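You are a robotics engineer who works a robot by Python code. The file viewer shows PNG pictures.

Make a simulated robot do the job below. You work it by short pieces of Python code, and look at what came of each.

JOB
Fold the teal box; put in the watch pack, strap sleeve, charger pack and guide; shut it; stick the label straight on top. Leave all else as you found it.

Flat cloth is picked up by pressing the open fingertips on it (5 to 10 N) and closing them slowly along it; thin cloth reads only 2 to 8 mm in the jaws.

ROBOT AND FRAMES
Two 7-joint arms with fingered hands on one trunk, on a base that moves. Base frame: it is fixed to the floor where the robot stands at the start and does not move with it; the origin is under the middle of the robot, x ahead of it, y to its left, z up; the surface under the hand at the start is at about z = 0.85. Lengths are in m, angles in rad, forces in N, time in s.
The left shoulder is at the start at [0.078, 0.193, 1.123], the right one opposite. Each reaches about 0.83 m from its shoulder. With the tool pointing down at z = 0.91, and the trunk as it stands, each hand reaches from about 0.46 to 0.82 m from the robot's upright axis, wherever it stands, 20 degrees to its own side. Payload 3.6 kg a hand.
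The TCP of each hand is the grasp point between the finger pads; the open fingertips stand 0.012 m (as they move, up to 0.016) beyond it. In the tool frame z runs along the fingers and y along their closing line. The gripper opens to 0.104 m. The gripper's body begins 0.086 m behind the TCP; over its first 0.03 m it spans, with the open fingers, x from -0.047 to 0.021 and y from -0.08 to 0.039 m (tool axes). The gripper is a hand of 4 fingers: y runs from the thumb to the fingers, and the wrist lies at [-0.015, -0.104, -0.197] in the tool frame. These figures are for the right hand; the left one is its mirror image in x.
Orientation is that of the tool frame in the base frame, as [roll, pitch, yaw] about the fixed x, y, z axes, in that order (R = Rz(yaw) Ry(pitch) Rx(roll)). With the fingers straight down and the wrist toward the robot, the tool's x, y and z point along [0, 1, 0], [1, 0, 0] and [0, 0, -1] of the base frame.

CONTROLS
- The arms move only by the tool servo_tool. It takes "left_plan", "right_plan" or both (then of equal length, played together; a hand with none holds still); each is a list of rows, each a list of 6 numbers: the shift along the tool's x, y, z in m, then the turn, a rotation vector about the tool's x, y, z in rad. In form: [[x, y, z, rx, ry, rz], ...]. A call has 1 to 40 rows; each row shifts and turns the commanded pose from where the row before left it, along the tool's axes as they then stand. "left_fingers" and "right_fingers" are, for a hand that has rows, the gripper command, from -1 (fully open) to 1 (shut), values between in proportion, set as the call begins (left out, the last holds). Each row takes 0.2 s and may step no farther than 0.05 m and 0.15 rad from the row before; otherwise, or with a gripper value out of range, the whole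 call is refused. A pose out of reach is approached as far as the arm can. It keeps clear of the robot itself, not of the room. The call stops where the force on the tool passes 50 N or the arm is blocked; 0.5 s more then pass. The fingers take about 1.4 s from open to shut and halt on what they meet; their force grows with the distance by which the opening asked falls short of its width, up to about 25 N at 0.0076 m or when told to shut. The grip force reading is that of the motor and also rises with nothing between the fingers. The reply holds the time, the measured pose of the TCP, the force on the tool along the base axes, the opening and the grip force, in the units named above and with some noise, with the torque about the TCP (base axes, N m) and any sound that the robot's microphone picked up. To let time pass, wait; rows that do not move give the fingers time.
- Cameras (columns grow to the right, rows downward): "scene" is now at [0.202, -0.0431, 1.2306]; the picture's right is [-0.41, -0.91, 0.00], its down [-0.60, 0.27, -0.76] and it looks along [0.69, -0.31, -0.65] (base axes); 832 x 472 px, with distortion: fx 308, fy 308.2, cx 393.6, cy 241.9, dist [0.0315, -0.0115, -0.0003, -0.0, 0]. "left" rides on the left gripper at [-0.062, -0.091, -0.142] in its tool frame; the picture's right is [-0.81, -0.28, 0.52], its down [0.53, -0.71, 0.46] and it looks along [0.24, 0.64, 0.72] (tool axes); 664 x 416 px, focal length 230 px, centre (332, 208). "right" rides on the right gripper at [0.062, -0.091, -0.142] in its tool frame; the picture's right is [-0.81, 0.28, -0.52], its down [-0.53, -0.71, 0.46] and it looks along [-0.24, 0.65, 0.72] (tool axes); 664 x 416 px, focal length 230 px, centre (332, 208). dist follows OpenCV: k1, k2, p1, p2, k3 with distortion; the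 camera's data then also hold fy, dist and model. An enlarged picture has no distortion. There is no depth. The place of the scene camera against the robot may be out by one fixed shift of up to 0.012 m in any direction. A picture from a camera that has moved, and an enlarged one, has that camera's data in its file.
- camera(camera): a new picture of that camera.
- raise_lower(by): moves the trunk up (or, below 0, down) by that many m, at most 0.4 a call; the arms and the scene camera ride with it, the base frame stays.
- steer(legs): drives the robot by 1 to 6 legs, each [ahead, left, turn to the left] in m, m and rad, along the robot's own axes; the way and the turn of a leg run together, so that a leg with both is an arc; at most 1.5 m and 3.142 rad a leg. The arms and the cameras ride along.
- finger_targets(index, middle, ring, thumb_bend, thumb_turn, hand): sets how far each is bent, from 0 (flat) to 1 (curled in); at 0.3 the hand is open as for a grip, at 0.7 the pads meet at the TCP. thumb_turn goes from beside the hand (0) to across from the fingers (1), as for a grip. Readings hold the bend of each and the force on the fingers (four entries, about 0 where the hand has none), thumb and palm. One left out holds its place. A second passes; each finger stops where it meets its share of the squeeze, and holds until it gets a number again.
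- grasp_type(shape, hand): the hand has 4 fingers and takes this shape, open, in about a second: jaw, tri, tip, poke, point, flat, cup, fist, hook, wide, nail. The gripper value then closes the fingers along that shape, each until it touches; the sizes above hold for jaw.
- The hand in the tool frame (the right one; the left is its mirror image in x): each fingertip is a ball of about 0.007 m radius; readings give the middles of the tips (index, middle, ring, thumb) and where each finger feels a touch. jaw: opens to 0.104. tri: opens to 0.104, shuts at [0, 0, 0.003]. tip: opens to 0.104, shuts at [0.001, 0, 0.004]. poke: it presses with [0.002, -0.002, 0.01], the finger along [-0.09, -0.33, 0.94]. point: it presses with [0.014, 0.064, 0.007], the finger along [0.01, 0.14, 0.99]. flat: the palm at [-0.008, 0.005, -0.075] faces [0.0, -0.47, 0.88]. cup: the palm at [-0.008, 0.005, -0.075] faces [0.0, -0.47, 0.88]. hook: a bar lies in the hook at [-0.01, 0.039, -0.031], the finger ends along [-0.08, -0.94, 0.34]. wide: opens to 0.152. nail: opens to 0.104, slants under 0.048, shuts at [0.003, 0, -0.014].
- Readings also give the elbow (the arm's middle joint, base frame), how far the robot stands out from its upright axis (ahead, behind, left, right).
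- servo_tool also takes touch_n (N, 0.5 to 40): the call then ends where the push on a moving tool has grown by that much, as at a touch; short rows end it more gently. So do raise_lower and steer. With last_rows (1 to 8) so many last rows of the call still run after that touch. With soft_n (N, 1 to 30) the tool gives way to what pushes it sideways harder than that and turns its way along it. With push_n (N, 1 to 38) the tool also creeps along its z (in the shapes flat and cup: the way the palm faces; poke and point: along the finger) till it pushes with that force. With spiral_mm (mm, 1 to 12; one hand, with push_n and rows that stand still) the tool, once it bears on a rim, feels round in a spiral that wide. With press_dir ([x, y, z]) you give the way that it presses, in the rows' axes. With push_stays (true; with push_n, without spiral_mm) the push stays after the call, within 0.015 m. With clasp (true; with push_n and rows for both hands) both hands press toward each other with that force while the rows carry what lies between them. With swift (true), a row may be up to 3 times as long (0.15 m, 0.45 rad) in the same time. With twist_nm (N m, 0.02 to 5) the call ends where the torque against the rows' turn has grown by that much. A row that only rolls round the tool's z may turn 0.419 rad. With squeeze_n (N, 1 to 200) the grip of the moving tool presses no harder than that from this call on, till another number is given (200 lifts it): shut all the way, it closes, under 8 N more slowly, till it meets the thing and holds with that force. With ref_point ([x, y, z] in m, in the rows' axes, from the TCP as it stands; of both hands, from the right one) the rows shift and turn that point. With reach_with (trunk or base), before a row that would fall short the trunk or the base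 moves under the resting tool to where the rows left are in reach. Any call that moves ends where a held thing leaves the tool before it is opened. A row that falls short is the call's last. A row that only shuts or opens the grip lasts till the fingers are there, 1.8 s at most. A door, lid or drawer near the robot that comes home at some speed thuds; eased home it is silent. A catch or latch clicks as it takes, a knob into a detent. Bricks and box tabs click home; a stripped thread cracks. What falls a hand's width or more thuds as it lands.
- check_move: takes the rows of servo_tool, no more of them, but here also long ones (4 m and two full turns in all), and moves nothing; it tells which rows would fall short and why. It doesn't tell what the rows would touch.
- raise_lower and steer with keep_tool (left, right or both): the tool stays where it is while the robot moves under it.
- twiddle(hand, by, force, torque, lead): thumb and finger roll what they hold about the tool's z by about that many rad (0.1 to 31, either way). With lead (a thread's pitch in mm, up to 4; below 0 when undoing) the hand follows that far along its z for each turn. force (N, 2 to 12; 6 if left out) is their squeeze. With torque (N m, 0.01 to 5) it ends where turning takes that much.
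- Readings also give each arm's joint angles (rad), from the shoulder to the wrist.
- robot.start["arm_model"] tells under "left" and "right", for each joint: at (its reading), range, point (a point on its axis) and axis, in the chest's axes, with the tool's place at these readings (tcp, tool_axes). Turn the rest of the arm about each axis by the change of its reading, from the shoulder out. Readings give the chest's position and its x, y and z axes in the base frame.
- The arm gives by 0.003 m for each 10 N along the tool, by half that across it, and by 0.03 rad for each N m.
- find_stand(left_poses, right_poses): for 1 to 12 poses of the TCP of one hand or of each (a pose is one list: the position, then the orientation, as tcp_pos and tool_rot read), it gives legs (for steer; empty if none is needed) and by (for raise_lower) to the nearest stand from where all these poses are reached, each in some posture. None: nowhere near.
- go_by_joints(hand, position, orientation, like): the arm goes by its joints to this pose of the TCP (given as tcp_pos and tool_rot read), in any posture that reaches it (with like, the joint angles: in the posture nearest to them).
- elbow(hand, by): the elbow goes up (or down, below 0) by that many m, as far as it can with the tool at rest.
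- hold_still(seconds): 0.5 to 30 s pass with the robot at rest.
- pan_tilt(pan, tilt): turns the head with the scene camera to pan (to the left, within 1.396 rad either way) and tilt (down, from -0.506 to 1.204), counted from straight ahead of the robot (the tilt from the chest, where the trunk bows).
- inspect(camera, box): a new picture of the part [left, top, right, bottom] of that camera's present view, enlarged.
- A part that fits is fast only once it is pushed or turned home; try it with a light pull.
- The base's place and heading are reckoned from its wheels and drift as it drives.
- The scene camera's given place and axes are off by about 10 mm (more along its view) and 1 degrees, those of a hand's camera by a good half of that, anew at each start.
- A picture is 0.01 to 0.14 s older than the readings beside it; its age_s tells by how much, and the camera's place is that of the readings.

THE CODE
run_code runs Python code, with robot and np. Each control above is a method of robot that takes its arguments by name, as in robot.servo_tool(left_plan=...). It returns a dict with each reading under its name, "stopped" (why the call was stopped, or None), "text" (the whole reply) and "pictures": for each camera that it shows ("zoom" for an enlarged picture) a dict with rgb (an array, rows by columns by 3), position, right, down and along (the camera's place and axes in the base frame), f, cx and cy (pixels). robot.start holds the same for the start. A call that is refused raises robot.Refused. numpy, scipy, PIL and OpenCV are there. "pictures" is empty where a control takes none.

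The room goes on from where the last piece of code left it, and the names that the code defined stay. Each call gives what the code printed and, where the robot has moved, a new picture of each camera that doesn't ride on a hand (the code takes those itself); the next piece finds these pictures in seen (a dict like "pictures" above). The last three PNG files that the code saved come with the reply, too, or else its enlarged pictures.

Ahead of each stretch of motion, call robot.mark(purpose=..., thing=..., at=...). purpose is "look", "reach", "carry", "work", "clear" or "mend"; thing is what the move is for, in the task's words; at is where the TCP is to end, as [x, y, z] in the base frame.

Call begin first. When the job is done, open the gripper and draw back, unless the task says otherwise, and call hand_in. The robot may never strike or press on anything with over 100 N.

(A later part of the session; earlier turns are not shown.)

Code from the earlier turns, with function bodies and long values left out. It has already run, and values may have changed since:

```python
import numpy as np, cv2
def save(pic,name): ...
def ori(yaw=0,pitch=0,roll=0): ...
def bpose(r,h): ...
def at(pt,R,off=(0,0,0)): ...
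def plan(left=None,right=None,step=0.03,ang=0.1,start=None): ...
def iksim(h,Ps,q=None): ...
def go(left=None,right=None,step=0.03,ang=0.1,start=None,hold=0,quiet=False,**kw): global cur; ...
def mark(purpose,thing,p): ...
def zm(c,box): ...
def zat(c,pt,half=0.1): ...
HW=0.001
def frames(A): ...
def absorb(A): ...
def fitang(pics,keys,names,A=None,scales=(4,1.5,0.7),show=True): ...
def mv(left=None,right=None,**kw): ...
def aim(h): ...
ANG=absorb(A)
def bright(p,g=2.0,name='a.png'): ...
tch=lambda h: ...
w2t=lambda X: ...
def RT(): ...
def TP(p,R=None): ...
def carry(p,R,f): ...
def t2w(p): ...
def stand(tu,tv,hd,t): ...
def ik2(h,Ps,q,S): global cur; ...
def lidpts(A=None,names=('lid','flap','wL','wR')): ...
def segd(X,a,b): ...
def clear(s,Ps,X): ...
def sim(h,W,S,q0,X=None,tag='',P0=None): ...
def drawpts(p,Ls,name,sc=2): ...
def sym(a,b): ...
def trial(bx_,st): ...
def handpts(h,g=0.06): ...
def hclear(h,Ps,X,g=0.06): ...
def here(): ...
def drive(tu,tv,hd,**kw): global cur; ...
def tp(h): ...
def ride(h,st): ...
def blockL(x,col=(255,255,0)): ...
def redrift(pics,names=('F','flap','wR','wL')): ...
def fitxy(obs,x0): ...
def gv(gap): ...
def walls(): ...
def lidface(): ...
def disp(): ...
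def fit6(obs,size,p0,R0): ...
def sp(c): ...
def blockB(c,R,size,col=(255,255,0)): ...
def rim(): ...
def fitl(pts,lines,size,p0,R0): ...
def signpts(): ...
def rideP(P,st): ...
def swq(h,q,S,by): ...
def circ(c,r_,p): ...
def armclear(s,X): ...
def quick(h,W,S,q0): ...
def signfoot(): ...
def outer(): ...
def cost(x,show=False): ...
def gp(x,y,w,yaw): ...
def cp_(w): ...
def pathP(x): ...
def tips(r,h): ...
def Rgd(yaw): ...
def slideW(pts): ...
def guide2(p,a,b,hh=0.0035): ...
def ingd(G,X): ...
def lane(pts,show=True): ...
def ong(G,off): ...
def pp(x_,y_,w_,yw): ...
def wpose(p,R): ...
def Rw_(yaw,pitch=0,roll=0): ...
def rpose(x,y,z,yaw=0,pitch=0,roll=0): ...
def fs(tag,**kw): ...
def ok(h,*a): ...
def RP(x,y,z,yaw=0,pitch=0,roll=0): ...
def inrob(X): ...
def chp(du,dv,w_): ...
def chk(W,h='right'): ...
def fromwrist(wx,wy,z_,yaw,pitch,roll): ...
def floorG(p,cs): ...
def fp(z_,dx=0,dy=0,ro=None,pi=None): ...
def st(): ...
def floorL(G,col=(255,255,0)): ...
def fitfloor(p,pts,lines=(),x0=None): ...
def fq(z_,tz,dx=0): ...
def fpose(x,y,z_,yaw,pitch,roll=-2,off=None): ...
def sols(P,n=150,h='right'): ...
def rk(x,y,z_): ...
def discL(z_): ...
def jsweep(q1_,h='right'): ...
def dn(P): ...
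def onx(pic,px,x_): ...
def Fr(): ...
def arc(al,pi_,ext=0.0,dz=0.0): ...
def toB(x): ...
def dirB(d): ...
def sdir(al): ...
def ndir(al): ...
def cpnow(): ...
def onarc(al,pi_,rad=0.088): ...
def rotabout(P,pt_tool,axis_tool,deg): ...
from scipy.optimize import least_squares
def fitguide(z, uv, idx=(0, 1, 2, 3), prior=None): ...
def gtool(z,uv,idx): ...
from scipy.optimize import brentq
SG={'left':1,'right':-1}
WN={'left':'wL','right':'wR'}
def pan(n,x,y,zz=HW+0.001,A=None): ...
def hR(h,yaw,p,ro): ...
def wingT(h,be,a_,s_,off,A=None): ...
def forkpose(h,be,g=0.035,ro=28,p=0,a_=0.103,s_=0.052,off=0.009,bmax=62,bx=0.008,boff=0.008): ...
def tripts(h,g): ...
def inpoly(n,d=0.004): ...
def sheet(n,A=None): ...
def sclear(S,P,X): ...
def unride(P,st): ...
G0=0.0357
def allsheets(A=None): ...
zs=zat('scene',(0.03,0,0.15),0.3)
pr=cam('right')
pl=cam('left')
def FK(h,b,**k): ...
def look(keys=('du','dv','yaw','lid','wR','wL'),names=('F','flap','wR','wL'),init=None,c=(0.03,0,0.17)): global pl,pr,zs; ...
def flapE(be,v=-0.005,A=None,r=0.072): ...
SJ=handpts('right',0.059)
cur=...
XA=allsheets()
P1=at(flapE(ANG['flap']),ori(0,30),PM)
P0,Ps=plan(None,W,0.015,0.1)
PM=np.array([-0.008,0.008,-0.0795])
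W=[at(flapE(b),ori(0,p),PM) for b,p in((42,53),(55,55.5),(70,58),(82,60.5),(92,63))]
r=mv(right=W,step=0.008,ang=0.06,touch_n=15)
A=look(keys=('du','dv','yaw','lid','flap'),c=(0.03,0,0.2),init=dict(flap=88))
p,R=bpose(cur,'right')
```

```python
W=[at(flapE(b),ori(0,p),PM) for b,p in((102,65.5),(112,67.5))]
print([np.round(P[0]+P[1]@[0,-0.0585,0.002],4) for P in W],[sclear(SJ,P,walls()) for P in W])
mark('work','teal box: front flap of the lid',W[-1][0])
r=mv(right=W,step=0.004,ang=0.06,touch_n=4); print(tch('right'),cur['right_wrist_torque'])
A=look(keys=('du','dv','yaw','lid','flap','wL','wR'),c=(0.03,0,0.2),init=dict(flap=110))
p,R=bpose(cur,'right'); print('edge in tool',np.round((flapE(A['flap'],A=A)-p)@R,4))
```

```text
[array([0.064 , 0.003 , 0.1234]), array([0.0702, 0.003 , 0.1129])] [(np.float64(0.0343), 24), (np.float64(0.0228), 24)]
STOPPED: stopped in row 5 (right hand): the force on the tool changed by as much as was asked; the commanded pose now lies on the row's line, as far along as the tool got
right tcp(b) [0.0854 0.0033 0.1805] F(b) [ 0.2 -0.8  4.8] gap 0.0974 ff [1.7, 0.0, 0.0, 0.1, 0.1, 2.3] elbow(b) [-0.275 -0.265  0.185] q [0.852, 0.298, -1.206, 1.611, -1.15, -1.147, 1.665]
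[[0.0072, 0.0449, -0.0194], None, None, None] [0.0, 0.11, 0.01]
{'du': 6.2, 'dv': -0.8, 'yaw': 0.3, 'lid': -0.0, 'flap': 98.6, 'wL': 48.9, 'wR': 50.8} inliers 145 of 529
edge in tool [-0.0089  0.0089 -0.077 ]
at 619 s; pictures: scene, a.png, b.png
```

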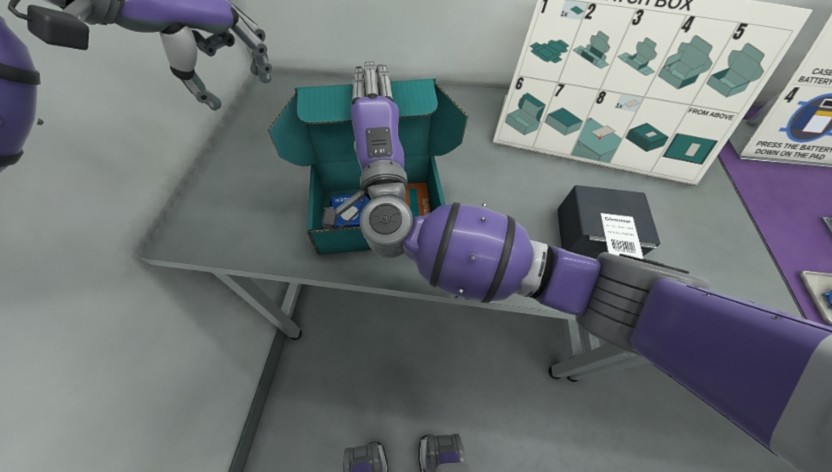

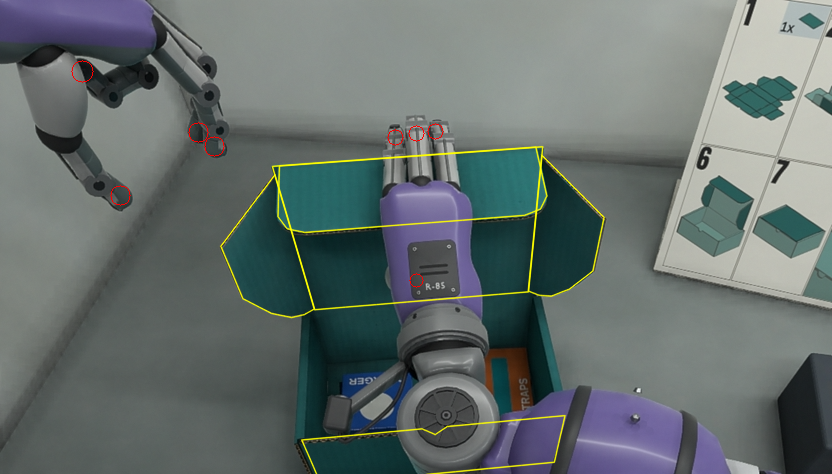

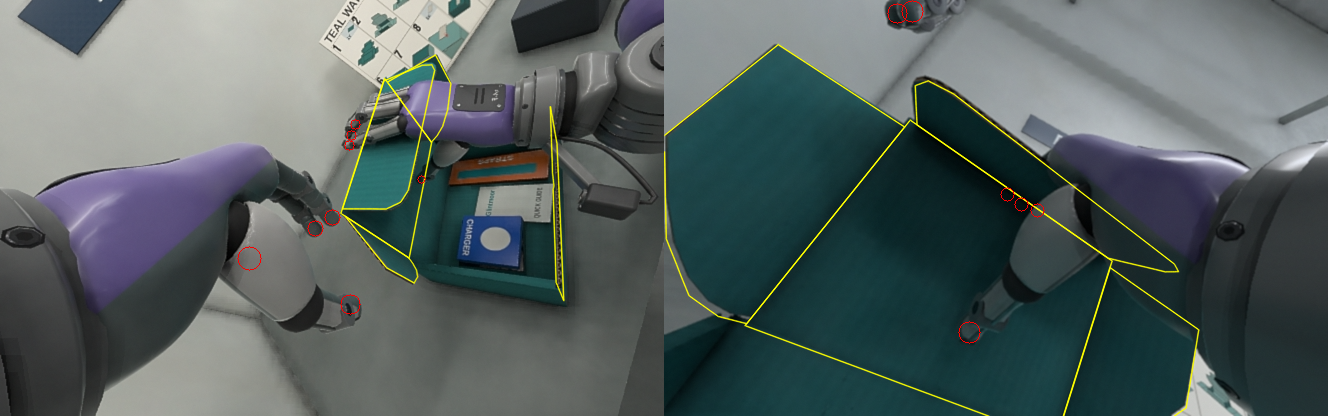

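```python
ANG.update(flap=53,lid=-2.0,wL=50,wR=52)
def hmodel(h,g,jaw):
    S=handpts('right',g) if jaw else tripts('right',g); S=S.copy()
    i=np.where((S[:,3]==0.034))[0][0]; S[i]=[-0.012,0.0,-0.112,0.032]
    S=np.vstack([S,[[0,-0.02-0.45*g,-0.06,0.02],[0,-0.035,-0.08,0.021]]])
    if h=='left': S[:,0]*=-1
    return S
def lidA(phi,**k): return {**ANG,'lid':180-phi-ANG['B'],**k}
def straddle(h,phi,be=96,ro=None,g=G0,a_t=0.106,s_t=0.036,a_f=0.130,foff=0.009,toff=0.009,fx=0.008):
    A=lidA(phi); TH=np.array([0,-g,0.003]); IX=np.array([-SG[h]*fx,g,0.004])
    ro=(-8+0.68*(94-phi)) if ro is None else ro
    Tl=np.linalg.inv(frames(A)['lid']); T96=wingT(h,96,a_t,s_t,toff,A)
    def res(x):
        q=Tl@np.r_[T96+hR(h,x[0],x[1],ro)@(IX-TH),1]; return [(q[0]-0.155-a_f)*1000,(q[2]-(HW+0.001-foff))*1000]
    x=least_squares(res,[-42,15]).x
    return at(wingT(h,be,a_t,s_t,toff,A),hR(h,x[0],x[1],ro),TH),x
for h in SG:
    Sx=hmodel(h,G0,h=='right'); W=[]
    for phi in(94,75,55,42,32):
        P,x=straddle(h,phi); A_=lidA(phi,wL=96,wR=96); W.append(P)
        print(h,phi,np.round(x),np.round(P[0],3),{n:sclear(Sx,P,sheet(n,A_)) for n in('lid','flap',WN[h])},sclear(Sx,P,walls()))
    s=sim(h,W,cur,np.array(cur[h+'_joint angles']),P0=bpose(cur,h))
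```

```text
left 94 [-43.  23.] [0.075 0.09  0.201] {'lid': (np.float64(0.0), 0), 'flap': (np.float64(0.0009), 1), 'wL': (np.float64(-0.0005), 16)} (np.float64(0.0988), 16)
left 75 [-45.  27.] [0.036 0.09  0.193] {'lid': (np.float64(0.0001), 0), 'flap': (np.float64(0.0018), 1), 'wL': (np.float64(-0.0005), 16)} (np.float64(0.0832), 16)
left 55 [-47.  31.] [0.    0.09  0.171] {'lid': (np.float64(0.0002), 0), 'flap': (np.float64(0.0029), 1), 'wL': (np.float64(-0.0004), 16)} (np.float64(0.056), 16)
left 42 [-49.  33.] [-0.018  0.09   0.151] {'lid': (np.float64(0.0002), 0), 'flap': (np.float64(0.0038), 1), 'wL': (np.float64(-0.0004), 16)} (np.float64(0.0338), 16)
left 32 [-51.  35.] [-0.029  0.09   0.133] {'lid': (np.float64(0.0002), 0), 'flap': (np.float64(0.0045), 1), 'wL': (np.float64(-0.0004), 16)} (np.float64(0.0153), 16)
 err 0.0002 elbow tv [0.146 0.236] minw 0.153 wrist tv max 0.166 q4 [1.66 2.02] q6 [-1.36 -0.26] clear [0.347 0.162 0.015] 
   qend [ 0.15  0.49 -0.19  1.88  2.03 -0.53 -1.97] elbow [-0.55   0.146  0.153]
right 94 [-43.  23.] [ 0.075 -0.09   0.201] {'lid': (np.float64(0.0013), 0), 'flap': (np.float64(0.0022), 1), 'wR': (np.float64(-0.0005), 24)} (np.float64(0.0988), 24)
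right 75 [-45.  27.] [ 0.036 -0.09   0.193] {'lid': (np.float64(0.0014), 0), 'flap': (np.float64(0.0033), 1), 'wR': (np.float64(-0.0005), 24)} (np.float64(0.0832), 24)
right 55 [-47.  31.] [ 0.    -0.09   0.171] {'lid': (np.float64(0.0015), 0), 'flap': (np.float64(0.0045), 1), 'wR': (np.float64(-0.0004), 24)} (np.float64(0.056), 24)
right 42 [-49.  33.] [-0.018 -0.09   0.151] {'lid': (np.float64(0.0015), 0), 'flap': (np.float64(0.0053), 1), 'wR': (np.float64(-0.0004), 24)} (np.float64(0.0338), 24)
right 32 [-51.  35.] [-0.029 -0.09   0.133] {'lid': (np.float64(0.0015), 0), 'flap': (np.float64(0.006), 1), 'wR': (np.float64(-0.0004), 24)} (np.float64(0.0153), 24)
 err 0.0003 elbow tv [-0.582 -0.407] minw 0.191 wrist tv max -0.127 q4 [1.68 2.04] q6 [-1.07  0.28] clear [0.337 0.145 0.001] 
   qend [ 0.26  0.73 -0.49  1.9  -0.45  0.28  0.64] elbow [-0.347 -0.55   0.191]
at 619 s; pictures: none, as the robot has not moved
```

```python
for r0,k,af in((-8,0.45,0.124),(-10,0.5,0.116),(-12,0.35,0.118)):
  for h in SG:
    Sx=hmodel(h,G0,h=='right'); W=[]
    for phi in(94,75,55,42,32):
        P,x=straddle(h,phi,ro=r0+k*(94-phi),a_f=af); A_=lidA(phi,wL=96,wR=96); W.append(P)
        if phi in(94,32) and h=='right' or phi==32: print(h,phi,np.round(x),np.round(P[0],3),{n:sclear(Sx,P,sheet(n,A_)) for n in('lid','flap',WN[h])},sclear(Sx,P,walls()))
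    s=sim(h,W,cur,np.array(cur[h+'_joint angles']),P0=bpose(cur,h),tag=str((r0,k,af)))
```

```text
left 32 [-58.  37.] [-0.025  0.089  0.132] {'lid': (np.float64(0.0003), 0), 'flap': (np.float64(0.0107), 1), 'wL': (np.float64(-0.0004), 16)} (np.float64(0.0155), 16)
(-8, 0.45, 0.124) err 0.0001 elbow tv [0.186 0.235] minw 0.174 wrist tv max 0.164 q4 [1.6  1.97] q6 [-1.38 -0.55] clear [0.333 0.157 0.011] 
   qend [ 0.3   0.61 -0.27  1.86  1.82 -0.62 -1.49] elbow [-0.519  0.186  0.174]
right 94 [-44.  18.] [ 0.075 -0.089  0.198] {'lid': (np.float64(0.0013), 0), 'flap': (np.float64(0.0055), 1), 'wR': (np.float64(-0.0006), 24)} (np.float64(0.0988), 24)
right 32 [-58.  37.] [-0.025 -0.089  0.132] {'lid': (np.float64(0.0017), 0), 'flap': (np.float64(0.0124), 1), 'wR': (np.float64(-0.0004), 24)} (np.float64(0.0155), 24)
(-8, 0.45, 0.124) err 0.0001 elbow tv [-0.586 -0.406] minw 0.193 wrist tv max -0.126 q4 [1.62 1.99] q6 [-1.08  0.21] clear [0.336 0.14  0.004] 
   qend [ 0.76  1.02 -1.07  1.88  0.22  0.21  0.41] elbow [-0.26  -0.584  0.278]
left 32 [-55.  30.] [-0.022  0.088  0.13 ] {'lid': (np.float64(0.0004), 0), 'flap': (np.float64(0.0157), 35), 'wL': (np.float64(-0.0005), 16)} (np.float64(0.0156), 16)
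(-10, 0.5, 0.116) err 0.0002 elbow tv [0.188 0.234] minw 0.198 wrist tv max 0.163 q4 [1.5 2. ] q6 [-1.41 -0.41] clear [0.315 0.152 0.008] 
   qend [ 0.36  0.74 -0.43  1.95  1.56 -0.41 -1.15] elbow [-0.516  0.217  0.199]
right 94 [-45.  13.] [ 0.075 -0.087  0.194] {'lid': (np.float64(0.0016), 0), 'flap': (np.float64(0.0013), 38), 'wR': (np.float64(-0.0007), 24)} (np.float64(0.0988), 24)
right 32 [-55.  30.] [-0.022 -0.088  0.13 ] {'lid': (np.float64(0.0019), 0), 'flap': (np.float64(0.0157), 38), 'wR': (np.float64(-0.0005), 24)} (np.float64(0.0156), 24)
(-10, 0.5, 0.116) err 0.0001 elbow tv [-0.583 -0.405] minw 0.193 wrist tv max -0.125 q4 [1.52 2.01] q6 [-1.08  0.  ] clear [0.335 0.134 0.005] 
   qend [ 0.73  1.   -1.01  1.97  0.12  0.    0.51] elbow [-0.264 -0.583  0.272]
left 32 [-62.  36.] [-0.021  0.088  0.13 ] {'lid': (np.float64(0.0006), 0), 'flap': (np.float64(0.0176), 1), 'wL': (np.float64(-0.0004), 16)} (np.float64(0.0156), 16)
(-12, 0.35, 0.118) err 0.0 elbow tv [0.189 0.234] minw 0.179 wrist tv max 0.173 q4 [1.5 1.9] q6 [-1.4  -0.76] clear [0.318 0.154 0.009] 
   qend [ 0.4   0.61 -0.27  1.82  1.68 -0.78 -1.2 ] elbow [-0.493  0.191  0.179]
right 94 [-46.  15.] [ 0.075 -0.088  0.195] {'lid': (np.float64(0.0015), 0), 'flap': (np.float64(0.0035), 38), 'wR': (np.float64(-0.0006), 24)} (np.float64(0.0988), 24)
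right 32 [-62.  36.] [-0.021 -0.088  0.13 ] {'lid': (np.float64(0.0017), 0), 'flap': (np.float64(0.0193), 1), 'wR': (np.float64(-0.0004), 24)} (np.float64(0.0156), 24)
(-12, 0.35, 0.118) err 0.0001 elbow tv [-0.571 -0.405] minw 0.193 wrist tv max -0.125 q4 [1.51 1.92] q6 [-1.08  0.36] clear [0.335 0.136 0.003] 
   qend [ 1.56  1.02 -1.99  1.84  1.    0.36  0.04] elbow [-0.19  -0.566  0.374]
at 619 s; pictures: none, as the robot has not moved
```

```python
def SP(h,phi,be=96,**k): return straddle(h,phi,be=be,ro=-8+0.55*(94-phi),a_f=0.124,**k)[0]
phi0=180-ANG['B']-ANG['lid']; print(phi0)
Wr1=[at(flapE(b),ori(0,p),PM) for b,p in((80,60),(57,54))]; Pq=Wr1[-1]
Wr1+=[(Pq[0]+[-0.03,-0.003,0.03],ori(0,50)),(Pq[0]+[-0.07,-0.03,0.06],ori(8,42))]
PRE={h:(SP(h,phi0)[0]+[0.014,SG[h]*0.03,0.05],SP(h,phi0)[1]) for h in SG}
Wr2=[(np.array([0.045,-0.10,0.285]),hR('right',-28,28,-3)),PRE['right']]
XA=allsheets(); P0,Ps=plan(None,Wr1+Wr2,0.015,0.1)
print([sclear(hmodel('right',0.059,True),P,XA) for P in Ps['right']])
print([sclear(hmodel('right',G0,True),P,XA) for P in Ps['right'][-10:]])
s=iksim('right',Ps['right']); print(max(x[2] for x in s),np.round(s[-1][0],2),max(x[0][3] for x in s))
P0,Ps=plan([PRE['left']],None,0.015,0.1); print([sclear(hmodel('left',G0,False),P,XA) for P in Ps['left']])
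for h in SG: print([sclear(hmodel(h,G0,h=='right'),(PRE[h][0]-[0,0,d],PRE[h][1]),XA) for d in(0.015,0.03,0.04,0.05)])
```

```text
93.88164361007244
[(np.float64(-0.0021), 5), (np.float64(-0.0068), 6), (np.float64(-0.0044), 7), (np.float64(0.0028), 32), (np.float64(0.0152), 32), (np.float64(0.0282), 39), (np.float64(0.0342), 38), (np.float64(0.0401), 38), (np.float64(0.0455), 0), (np.float64(0.0441), 0), (np.float64(0.0427), 0), (np.float64(0.045), 0), (np.float64(0.0471), 0), (np.float64(0.044), 24), (np.float64(0.0407), 24), (np.float64(0.0398), 24), (np.float64(0.0425), 24), (np.float64(0.0403), 24), (np.float64(0.0398), 24), (np.float64(0.0332), 24), (np.float64(0.0269), 24), (np.float64(0.0243), 24)]
[(np.float64(0.0248), 0), (np.float64(0.0217), 24), (np.float64(0.0177), 24), (np.float64(0.0169), 24), (np.float64(0.0208), 24), (np.float64(0.0182), 24), (np.float64(0.0179), 24), (np.float64(0.0212), 24), (np.float64(0.0259), 24), (np.float64(0.0221), 24)]
2.3565679070538393e-05 [ 1.35  0.73 -0.9   1.56  1.37 -1.04 -0.08] 2.2557878349457474
[(np.float64(0.0177), 0), (np.float64(0.0144), 0), (np.float64(0.0139), 0), (np.float64(0.0163), 0), (np.float64(0.0205), 0), (np.float64(0.0217), 16)]
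[(np.float64(0.0099), 16), (np.float64(0.002), 16), (np.float64(0.0024), 16), (np.float64(0.0028), 16)]
[(np.float64(0.0107), 24), (np.float64(0.0034), 24), (np.float64(0.0038), 24), (np.float64(0.0042), 24)]
at 619 s; pictures: none, as the robot has not moved
```

```python
mark('clear','teal box: front flap of the lid',Wr1[-1][0])
r=mv(right=Wr1,step=0.025,ang=0.1,quiet=True); print(r['stopped'])
if not r['stopped']:
    mark('reach','teal box: lid',PRE['right'][0])
    r=mv(left=[PRE['left']],right=Wr2,step=0.03,ang=0.12,right_fingers=gv(0.056))
print(cur['left_fingertips'],cur['right_fingertips'])
A=look(keys=('du','dv','yaw','lid','flap','wL','wR'))
```

```text
None
left tcp(b) [0.0897 0.1192 0.2485] F(b) [-0.6 -0.2  0.6] gap 0.0561 ff [0.0, 0.0, 0.0, 0.0, 0.0, 0.0] elbow(b) [-0.229  0.333  0.281] q [1.14, 0.534, -0.475, 1.541, 1.159, -1.318, -0.218]
right tcp(b) [ 0.0903 -0.1167  0.2477] F(b) [ 0.3 -0.   0. ] gap 0.0567 ff [0.0, 0.0, 0.0, 0.0, 0.0, 0.1] elbow(b) [-0.225 -0.386  0.33 ] q [1.326, 0.703, -0.86, 1.548, 1.354, -1.077, -0.094]
[[-0.0085, 0.0354, 0.0041], [0.009, 0.0348, 0.0037], [0.0246, -0.0079, -0.0558], [0.0001, -0.0357, 0.003]] [[0.006, 0.0345, 0.0046], [-0.0104, 0.035, 0.0037], [-0.0264, 0.0357, -0.0001], [0.0002, -0.037, 0.0026]]
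{'du': 6.3, 'dv': 0.6, 'yaw': -0.3, 'lid': -2.0, 'flap': 52.7, 'wL': 49.4, 'wR': 49.7} inliers 242 of 529
at 624 s; pictures: scene, a.png, b.png
```

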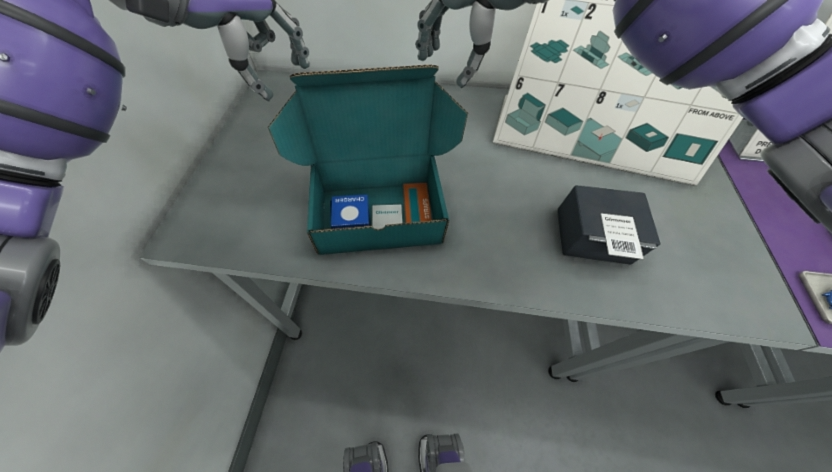

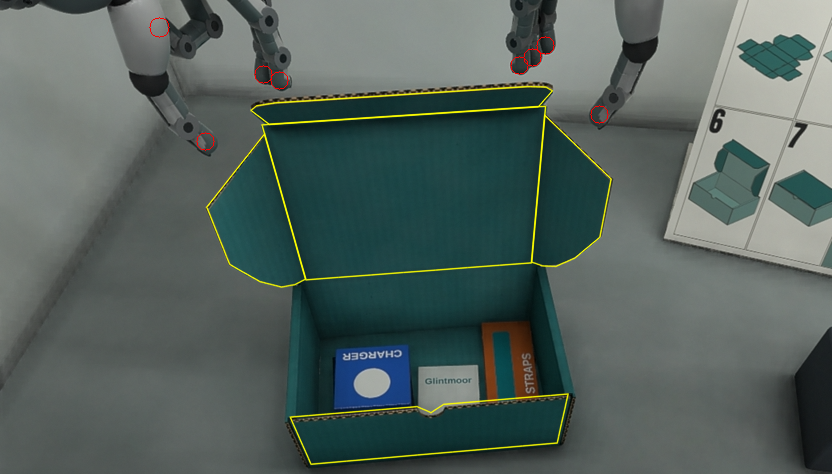

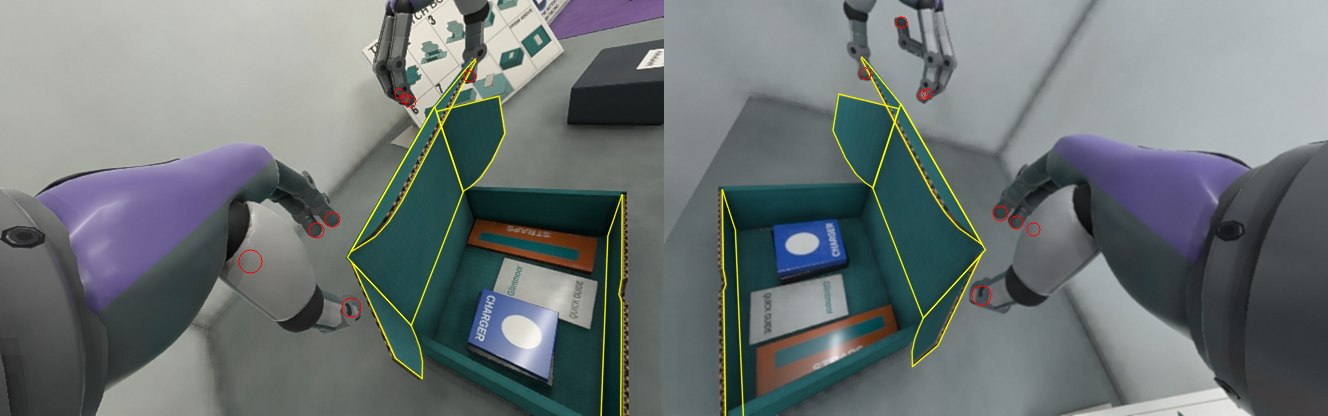

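```python
A=absorb(A); ANG.update(A); phi0=180-ANG['B']-ANG['lid']
W={}
for h in SG:
    P=SP(h,phi0); s_=SG[h]
    W[h]=[(P[0]+[0.014,s_*0.032,0.012],P[1]),(P[0]+[0.012,s_*0.026,0.002],P[1]),(P[0]+[0.005,s_*0.014,0],P[1]),(P[0]+[0.001,s_*0.003,0],P[1]),SP(h,88),SP(h,80),SP(h,73)]
mark('work','teal box: lid',W['right'][-1][0])
r=mv(left=W['left'],right=W['right'],step=0.012,ang=0.07,touch_n=9); print(tch('left'),tch('right'))
A=look(keys=('du','dv','yaw','lid','flap','wL','wR'),init=dict(lid=lidA(73)['lid'],wL=96,wR=96),c=(0.02,0,0.14)); print('phi',180-A['B']-A['lid'])
save(zat('scene',(0.06,0,0.09),0.14),'c.png')
```

```text
left tcp(b) [0.0331 0.0895 0.1888] F(b) [0.5 1.5 1.3] gap 0.0553 ff [0.7, 0.1, 0.0, 0.0, 1.9, 0.1] elbow(b) [-0.323  0.349  0.212] q [0.735, 0.602, -0.408, 1.873, 1.072, -0.949, -0.316]
right tcp(b) [ 0.0337 -0.0884  0.1881] F(b) [ 1.2 -1.5 -0.3] gap 0.0564 ff [0.0, 0.0, 0.1, 0.0, 1.8, 0.0] elbow(b) [-0.295 -0.421  0.282] q [0.984, 0.845, -0.86, 1.911, 1.0, -0.648, 0.04]
[[-0.0123, 0.0315, 0.0029], None, None, [-0.0044, -0.0308, 0.0045]] [None, None, None, [0.0055, -0.0303, 0.0053]]
{'du': -6.3, 'dv': -1.3, 'yaw': -0.1, 'lid': 15.8, 'flap': 52.5, 'wL': 94.9, 'wR': 97.3} inliers 239 of 529
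phi 76.1225338056629
at 629 s; pictures: scene, a.png, b.png, c.png
```

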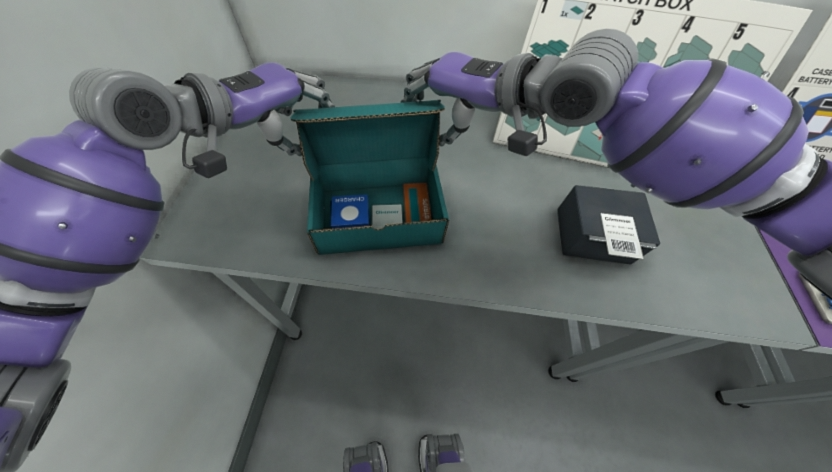

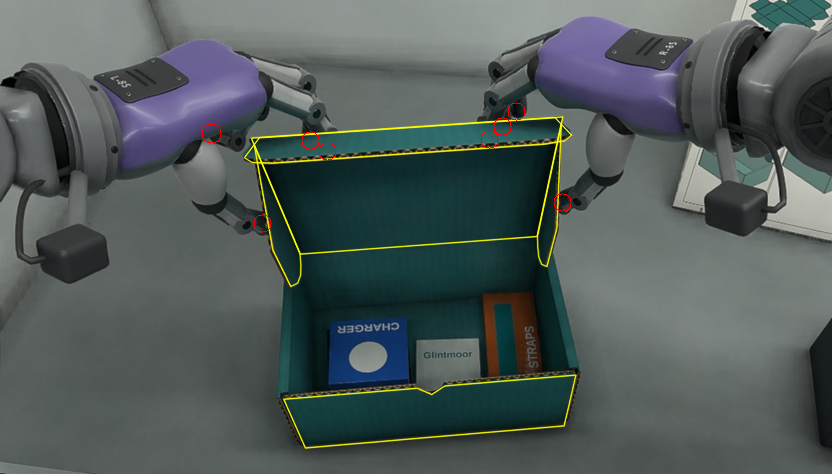

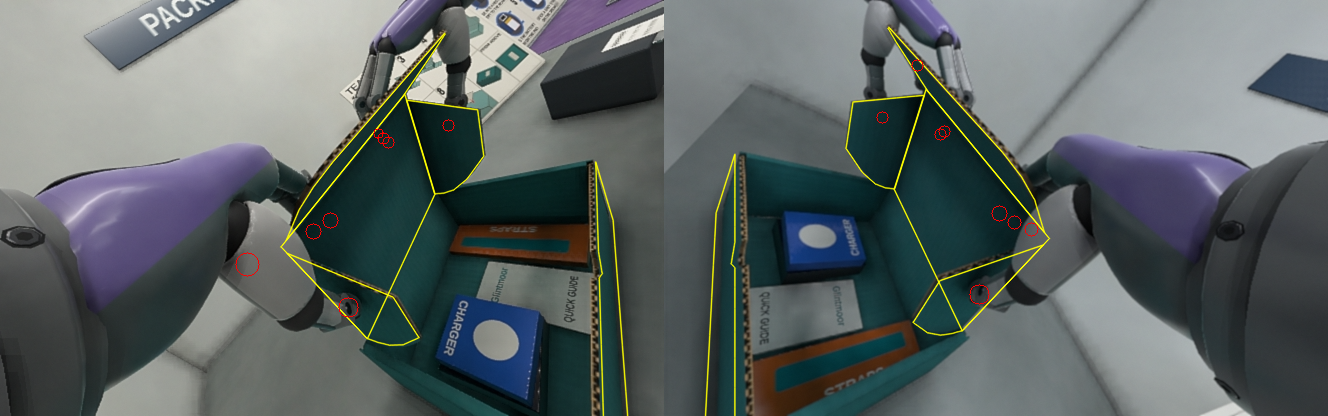

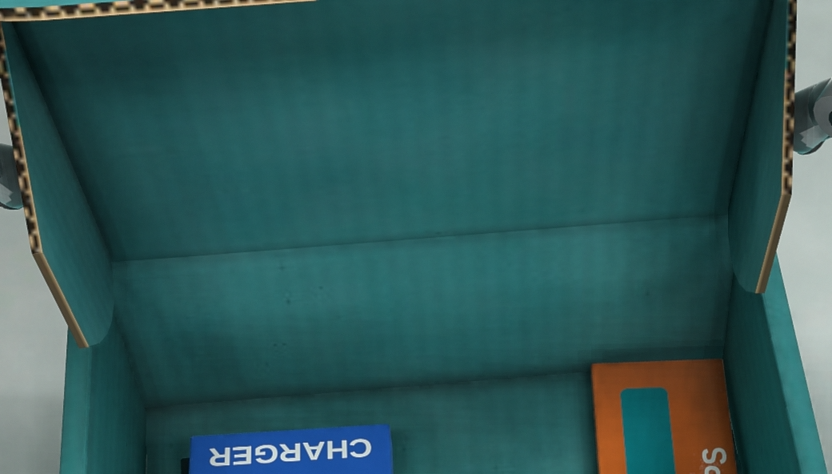

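```python
A=absorb(A); ANG.update(A)
W={h:[SP(h,p_) for p_ in(70,63,55,47,40)] for h in SG}
mark('work','teal box: lid',W['right'][-1][0])
r=mv(left=W['left'],right=W['right'],step=0.01,ang=0.07,touch_n=7); print(tch('left'),tch('right'))
A=look(keys=('du','dv','yaw','lid','flap'),names=('F','flap'),init=dict(lid=lidA(41)['lid']),c=(0.0,0,0.12)); print('phi',180-A['B']-A['lid'])
save(zat('scene',(0.0,0,0.10),0.16),'c.png')
```

```text
left tcp(b) [-0.0155  0.0894  0.1447] F(b) [0.4 2.  1.3] gap 0.0562 ff [1.7, 0.0, 0.0, 0.1, 2.1, 0.0] elbow(b) [-0.42   0.374  0.191] q [0.328, 0.693, -0.356, 1.95, 1.604, -0.44, -1.215]
right tcp(b) [-0.019  -0.0887  0.1448] F(b) [ 0.8 -2.4  0.1] gap 0.0558 ff [0.1, 0.1, 0.0, 0.1, 1.8, 0.1] elbow(b) [-0.363 -0.448  0.263] q [0.639, 0.983, -0.894, 1.991, 0.74, -0.009, -0.134]
[[-0.0126, 0.0309, 0.005], None, None, [-0.0039, -0.0321, 0.0044]] [None, None, None, [0.0042, -0.0305, 0.0059]]
{'du': -2.2, 'dv': -0.2, 'yaw': -0.3, 'lid': 52.2, 'flap': 45.0} inliers 194 of 293
phi 39.69565851197747
at 633 s; pictures: scene, a.png, b.png, c.png
```

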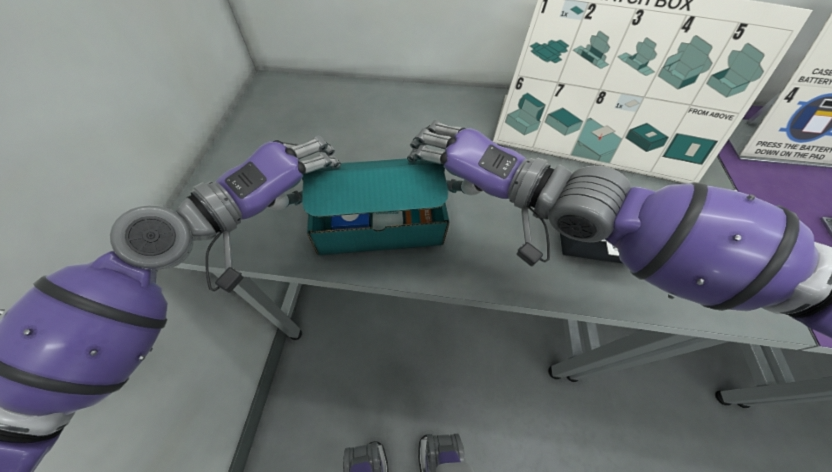

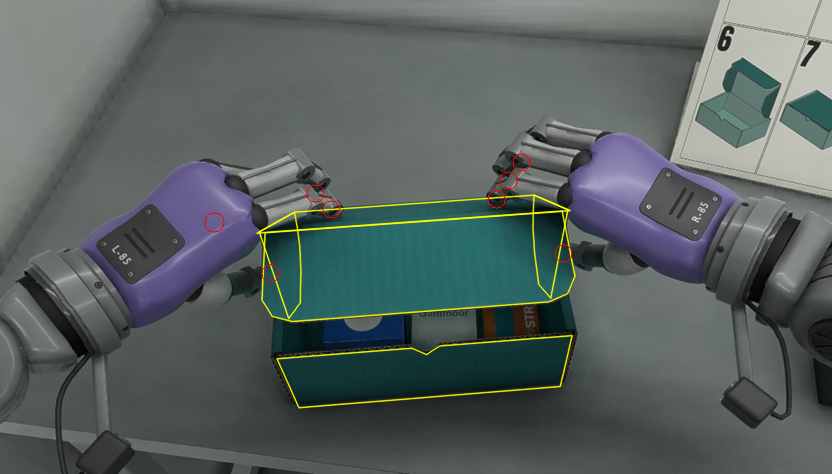

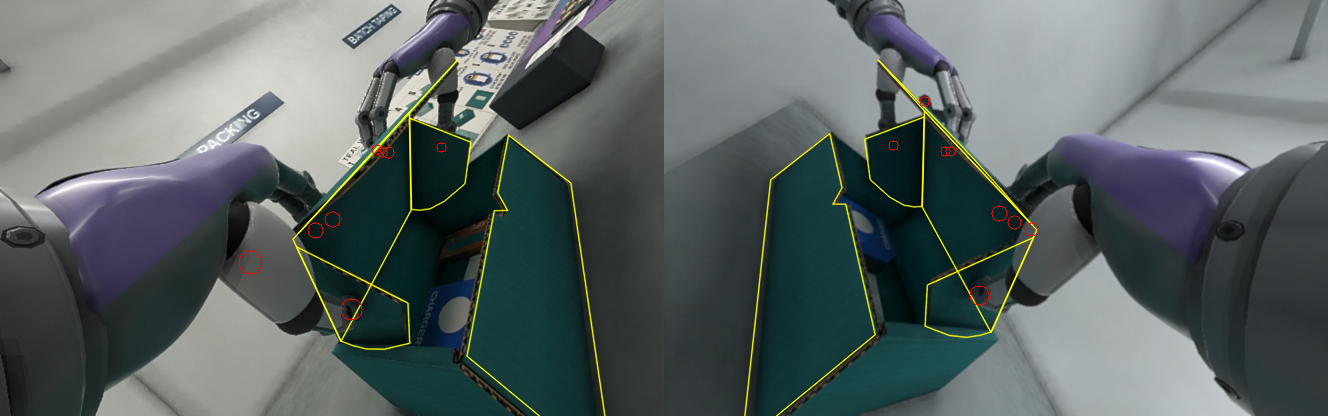

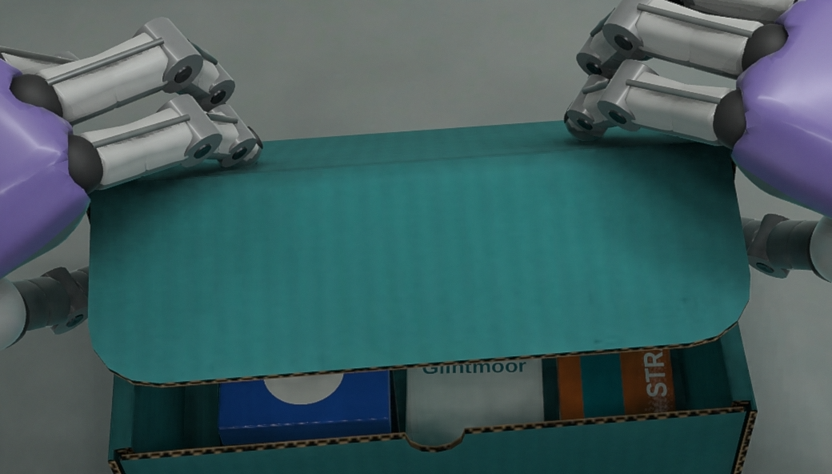

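```python
A=absorb(A); ANG.update(A); ANG.update(wL=95,wR=89); phi1=180-ANG['B']-ANG['lid']
THR=np.array([0,-0.037,0.0026]); MIR=np.array([-0.0104,0.035,0.0037]); IXR=np.array([0.006,0.0345,0.0046])
def flapT(phi,be,r=0.044,v=0.004,off=0.010): return pan('flap',0.304+r,v,HW+0.001-off,lidA(phi,flap=be))
def lidq(P,pt,phi): return (np.linalg.inv(frames(lidA(phi))['lid'])@np.r_[P[0]+P[1]@pt,1])[:3]-[0.155,0,HW+0.001]
YT=8
def tuck(phi,be,p=None,foff=0.011,**k):
    if p is None: p=brentq(lambda p:max(lidq(at(flapT(phi,be,**k),ori(YT,p),THR),q,phi)[2] for q in(IXR,MIR))+foff,-30,80)
    return at(flapT(phi,be,**k),ori(YT,p),THR),p
Sx=hmodel('right',G0,True)
WT=[]
for phi,be,p,off in((phi1,45,22,0.014),(phi1,60,24,0.013),(phi1,78,28,0.012),(phi1,95,33,0.011),(phi1,110,None,0.010),(33,110,None,0.010),(27,110,None,0.01),(21,108,None,0.01)):
    P,p=tuck(phi,be,p,off=off); WT.append(P); A_=lidA(phi,flap=be)
    print(round(phi),be,round(p),np.round(P[0],3),'idx',np.round(lidq(P,IXR,phi),3),'tip',np.round(flapE(be,A=A_),4),{n:sclear(Sx,P,sheet(n,A_)) for n in('lid','flap')},sclear(Sx,P,walls()))
a=aim('right')
Wr=[(a[0]+[0,-0.016,0.012],a[1]),(a[0]+[-0.008,-0.016,0.06],hR('right',-48,30,15)),(np.array([-0.045,-0.045,0.222]),ori(22,24)),(WT[0][0]+[0,0,0.012],WT[0][1])]
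XA=allsheets(); P0,Ps=plan(None,Wr,0.012,0.1,{'right':a}); print([sclear(Sx,P,XA) for P in Ps['right']])
pl_=bpose(cur,'left'); SL=hmodel('left',G0,False); QLs=pl_[0]+SL[:,:3]@pl_[1].T
print('hand-hand',[round((np.linalg.norm((P[0]+Sx[:,:3]@P[1].T)[:,None]-QLs[None],axis=2)-Sx[:,3:4]-SL[:,3]).min(),3) for P in Wr+WT])
s=sim('right',Wr+WT,cur,np.array(cur['right_joint angles']),P0=a); print(armclear(s,np.vstack([XA,disp()])).min()); print(chk(Wr+WT))
```

```text
40 45 22 [-0.048  0.009  0.2  ] idx [ 0.155  0.019 -0.04 ] tip [-0.1073 -0.005   0.168 ] {'lid': (np.float64(0.0335), 0), 'flap': (np.float64(0.0051), 24)} (np.float64(0.0948), 24)
40 60 24 [-0.049  0.009  0.188] idx [ 0.149  0.019 -0.031] tip [-0.1031 -0.005   0.1496] {'lid': (np.float64(0.024), 0), 'flap': (np.float64(0.0039), 24)} (np.float64(0.082), 24)
40 78 28 [-0.046  0.008  0.176] idx [ 0.141  0.019 -0.025] tip [-0.0921 -0.005   0.13  ] {'lid': (np.float64(0.0175), 0), 'flap': (np.float64(0.0026), 24)} (np.float64(0.0673), 24)
40 95 33 [-0.04   0.008  0.166] idx [ 0.133  0.018 -0.023] tip [-0.0766 -0.005   0.1154] {'lid': (np.float64(0.0157), 0), 'flap': (np.float64(0.0013), 24)} (np.float64(0.0557), 24)
40 110 13 [-0.024  0.009  0.147] idx [ 0.098  0.02  -0.011] tip [-0.0598 -0.005   0.1068] {'lid': (np.float64(0.0039), 0), 'flap': (np.float64(-0.0005), 24)} (np.float64(0.0495), 24)
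33 110 19 [-0.031  0.009  0.134] idx [ 0.098  0.019 -0.011] tip [-0.0621 -0.005   0.0905] {'lid': (np.float64(0.004), 0), 'flap': (np.float64(-0.0005), 24)} (np.float64(0.0323), 24)
27 110 25 [-0.036  0.009  0.123] idx [ 0.098  0.019 -0.011] tip [-0.0625 -0.005   0.0756] {'lid': (np.float64(0.004), 0), 'flap': (np.float64(-0.0005), 24)} (np.float64(0.0169), 24)
21 108 31 [-0.041  0.008  0.111] idx [ 0.1    0.019 -0.011] tip [-0.0638 -0.005   0.061 ] {'lid': (np.float64(0.0041), 0), 'flap': (np.float64(-0.0005), 24)} (np.float64(0.0019), 24)
[(np.float64(0.003), 24), (np.float64(0.011), 24), (np.float64(0.0109), 24), (np.float64(0.0108), 24), (np.float64(0.0106), 24), (np.float64(0.0096), 24), (np.float64(0.0109), 24), (np.float64(0.006), 24), (np.float64(0.007), 24), (np.float64(0.0114), 24), (np.float64(0.016), 24), (np.float64(0.0207), 24), (np.float64(0.0255), 24), (np.float64(0.0238), 24), (np.float64(0.0221), 24), (np.float64(0.0204), 24), (np.float64(0.0187), 24), (np.float64(0.017), 24)]
hand-hand [np.float64(0.118), np.float64(0.125), np.float64(0.078), np.float64(0.032), np.float64(0.029), np.float64(0.027), np.float64(0.026), np.float64(0.025), np.float64(0.027), np.float64(0.024), np.float64(0.023), np.float64(0.024)]
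 err 0.0003 elbow tv [-0.596 -0.349] minw 0.137 wrist tv max -0.126 q4 [2.01 2.4 ] q6 [-1.68  0.03] clear [0.238 0.135 0.02 ] 
   qend [ 0.45  0.28 -0.9   2.1  -0.55 -1.19  0.9 ] elbow [-0.329 -0.409  0.137]
0.07754060048679526
every row is in reach
at 633 s; pictures: scene
```

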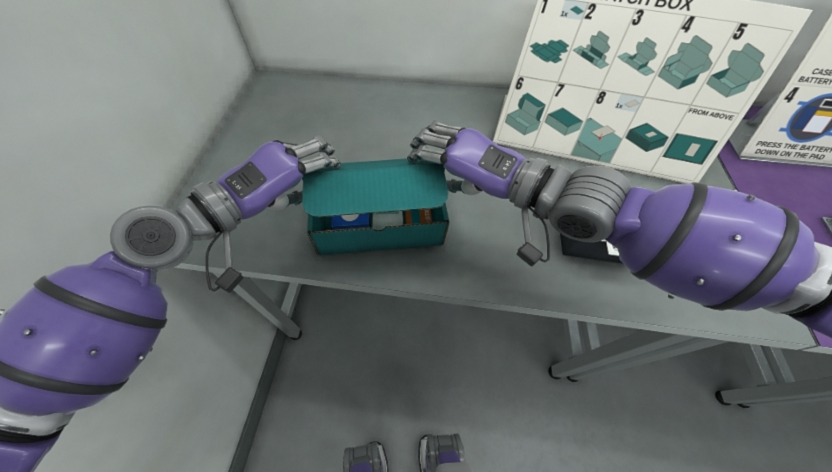

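```python
WT=[tuck(phi1,be,p,off=off)[0] for be,p,off in((45,18,0.013),(60,17,0.012),(78,16,0.011),(95,15,0.010),(103,14.5,0.010))]
Wr[2]=(np.array([-0.045,-0.045,0.222]),ori(22,22)); Wr[3]=(WT[0][0]+[0,-0.004,0.012],WT[0][1])
print([np.round(lidq(P,IXR,phi1),3) for P in WT],chk(Wr+WT))
mark('reach','teal box: front flap of the lid',WT[0][0])
r=mv(right=Wr,step=0.025,ang=0.11,quiet=True); print(r['stopped'],cur['left_finger forces'])
if not r['stopped']:
    mark('work','teal box: front flap of the lid',WT[-1][0])
    r=mv(right=WT,step=0.007,ang=0.07,touch_n=7); print(tch('left'),tch('right'),cur['left_finger forces'])
A=look(keys=('du','dv','yaw','lid','flap'),names=('F','flap'),init=dict(flap=102),c=(0.0,0,0.12)); print('phi',180-A['B']-A['lid'])
```

```text
[array([ 0.15 ,  0.019, -0.037]), array([ 0.141,  0.02 , -0.026]), array([ 0.127,  0.02 , -0.017]), array([ 0.112,  0.02 , -0.013]), array([ 0.106,  0.02 , -0.012])] every row is in reach
None [1.8, 0.1, 0.1, 0.1, 2.3, 0.0]
right tcp(b) [-0.0295  0.009   0.1514] F(b) [-2.8 -0.3  2.8] gap 0.0606 ff [0.0, 0.1, 0.0, 0.1, 4.0, 0.0] elbow(b) [-0.29  -0.246  0.171] q [0.737, 0.211, -0.843, 2.098, -0.093, -1.606, 0.759]
[None, None, None, [-0.0025, -0.0308, 0.006]] [None, None, None, [-0.0008, -0.0343, 0.0082]] [0.1, 0.0, 0.0, 0.0, 2.2, 0.0]
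{'du': 3.3, 'dv': 2.0, 'yaw': 0.0, 'lid': 64.7, 'flap': 99.9} inliers 121 of 293
phi 27.162946258107553
at 638 s; pictures: scene, a.png, b.png
```

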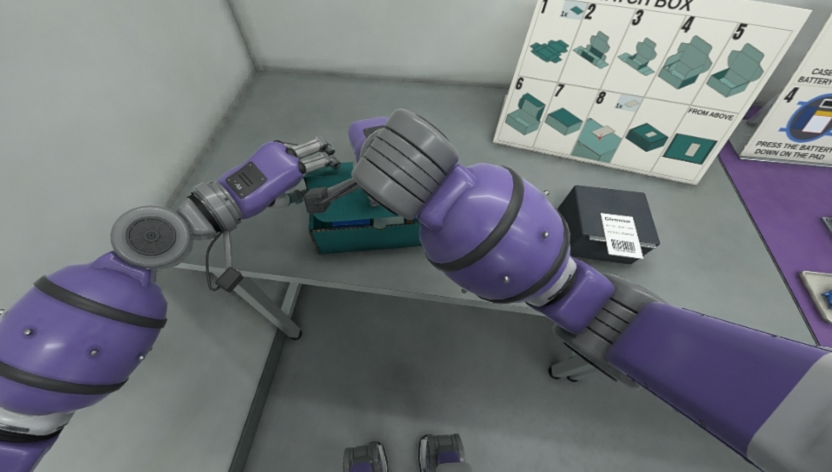

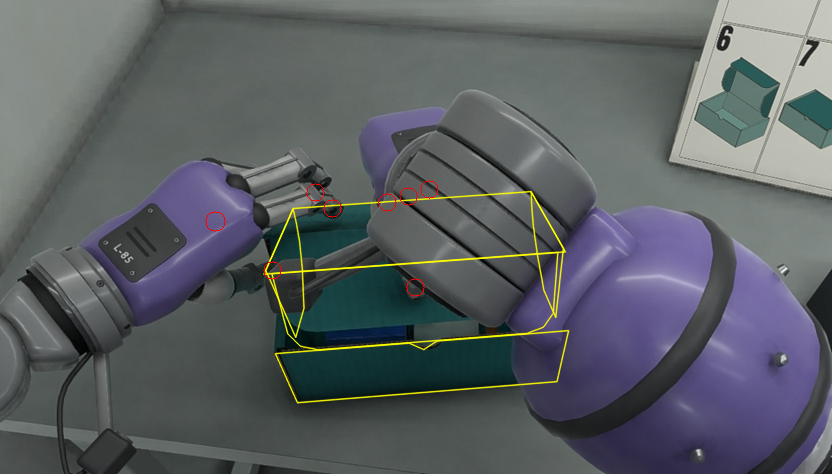

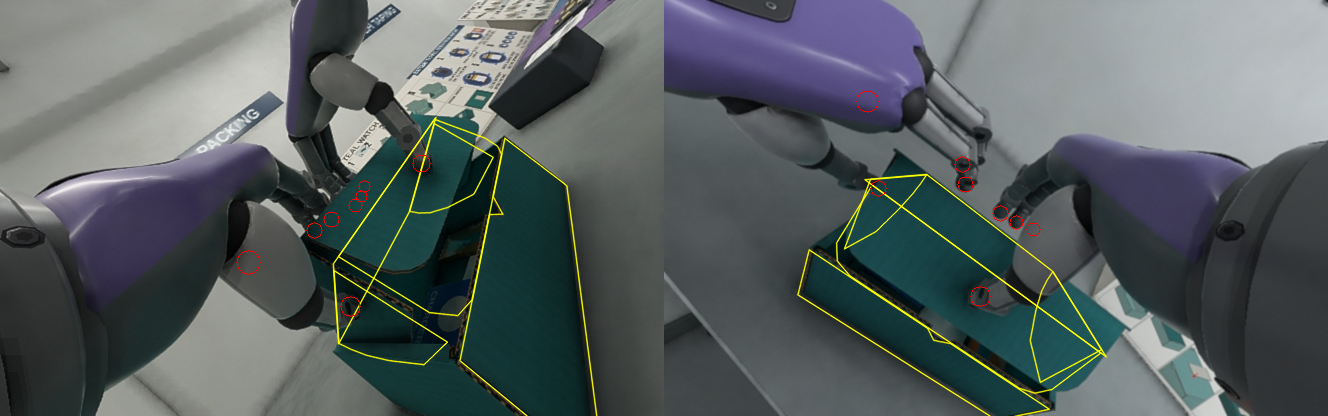

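```python
zl=zm('left',[280,100,600,330]); zr=zm('right',[100,120,480,416])
bright(zl,1.6,'a.png'); bright(zr,1.6,'b.png'); bright(zs,1.5,'c.png')
for l_,f_ in((52,80),(56,70),(58,60),(50,90)):
    A=dict(ANG);A.update(du=0,dv=0,yaw=0,lid=l_,flap=f_); A=fitang([zs,pl,pr],['du','dv','yaw','lid','flap'],['F','flap'],A)
print(cur['right_fingertips'])
```

```text
{'du': 3.1, 'dv': -0.7, 'yaw': 0.0, 'lid': 54.4, 'flap': 92.0} inliers 163 of 293
{'du': 3.1, 'dv': -0.7, 'yaw': 0.0, 'lid': 54.4, 'flap': 92.0} inliers 162 of 293
{'du': 3.5, 'dv': 2.4, 'yaw': 0.2, 'lid': 58.4, 'flap': 60.5} inliers 112 of 293
{'du': 3.1, 'dv': -0.7, 'yaw': -0.0, 'lid': 54.4, 'flap': 92.0} inliers 163 of 293
[[0.006, 0.0345, 0.0046], [-0.0104, 0.035, 0.0037], [-0.0264, 0.0357, -0.0001], [0.0, -0.0377, 0.0043]]
at 638 s; pictures: a.png, b.png, c.png
```

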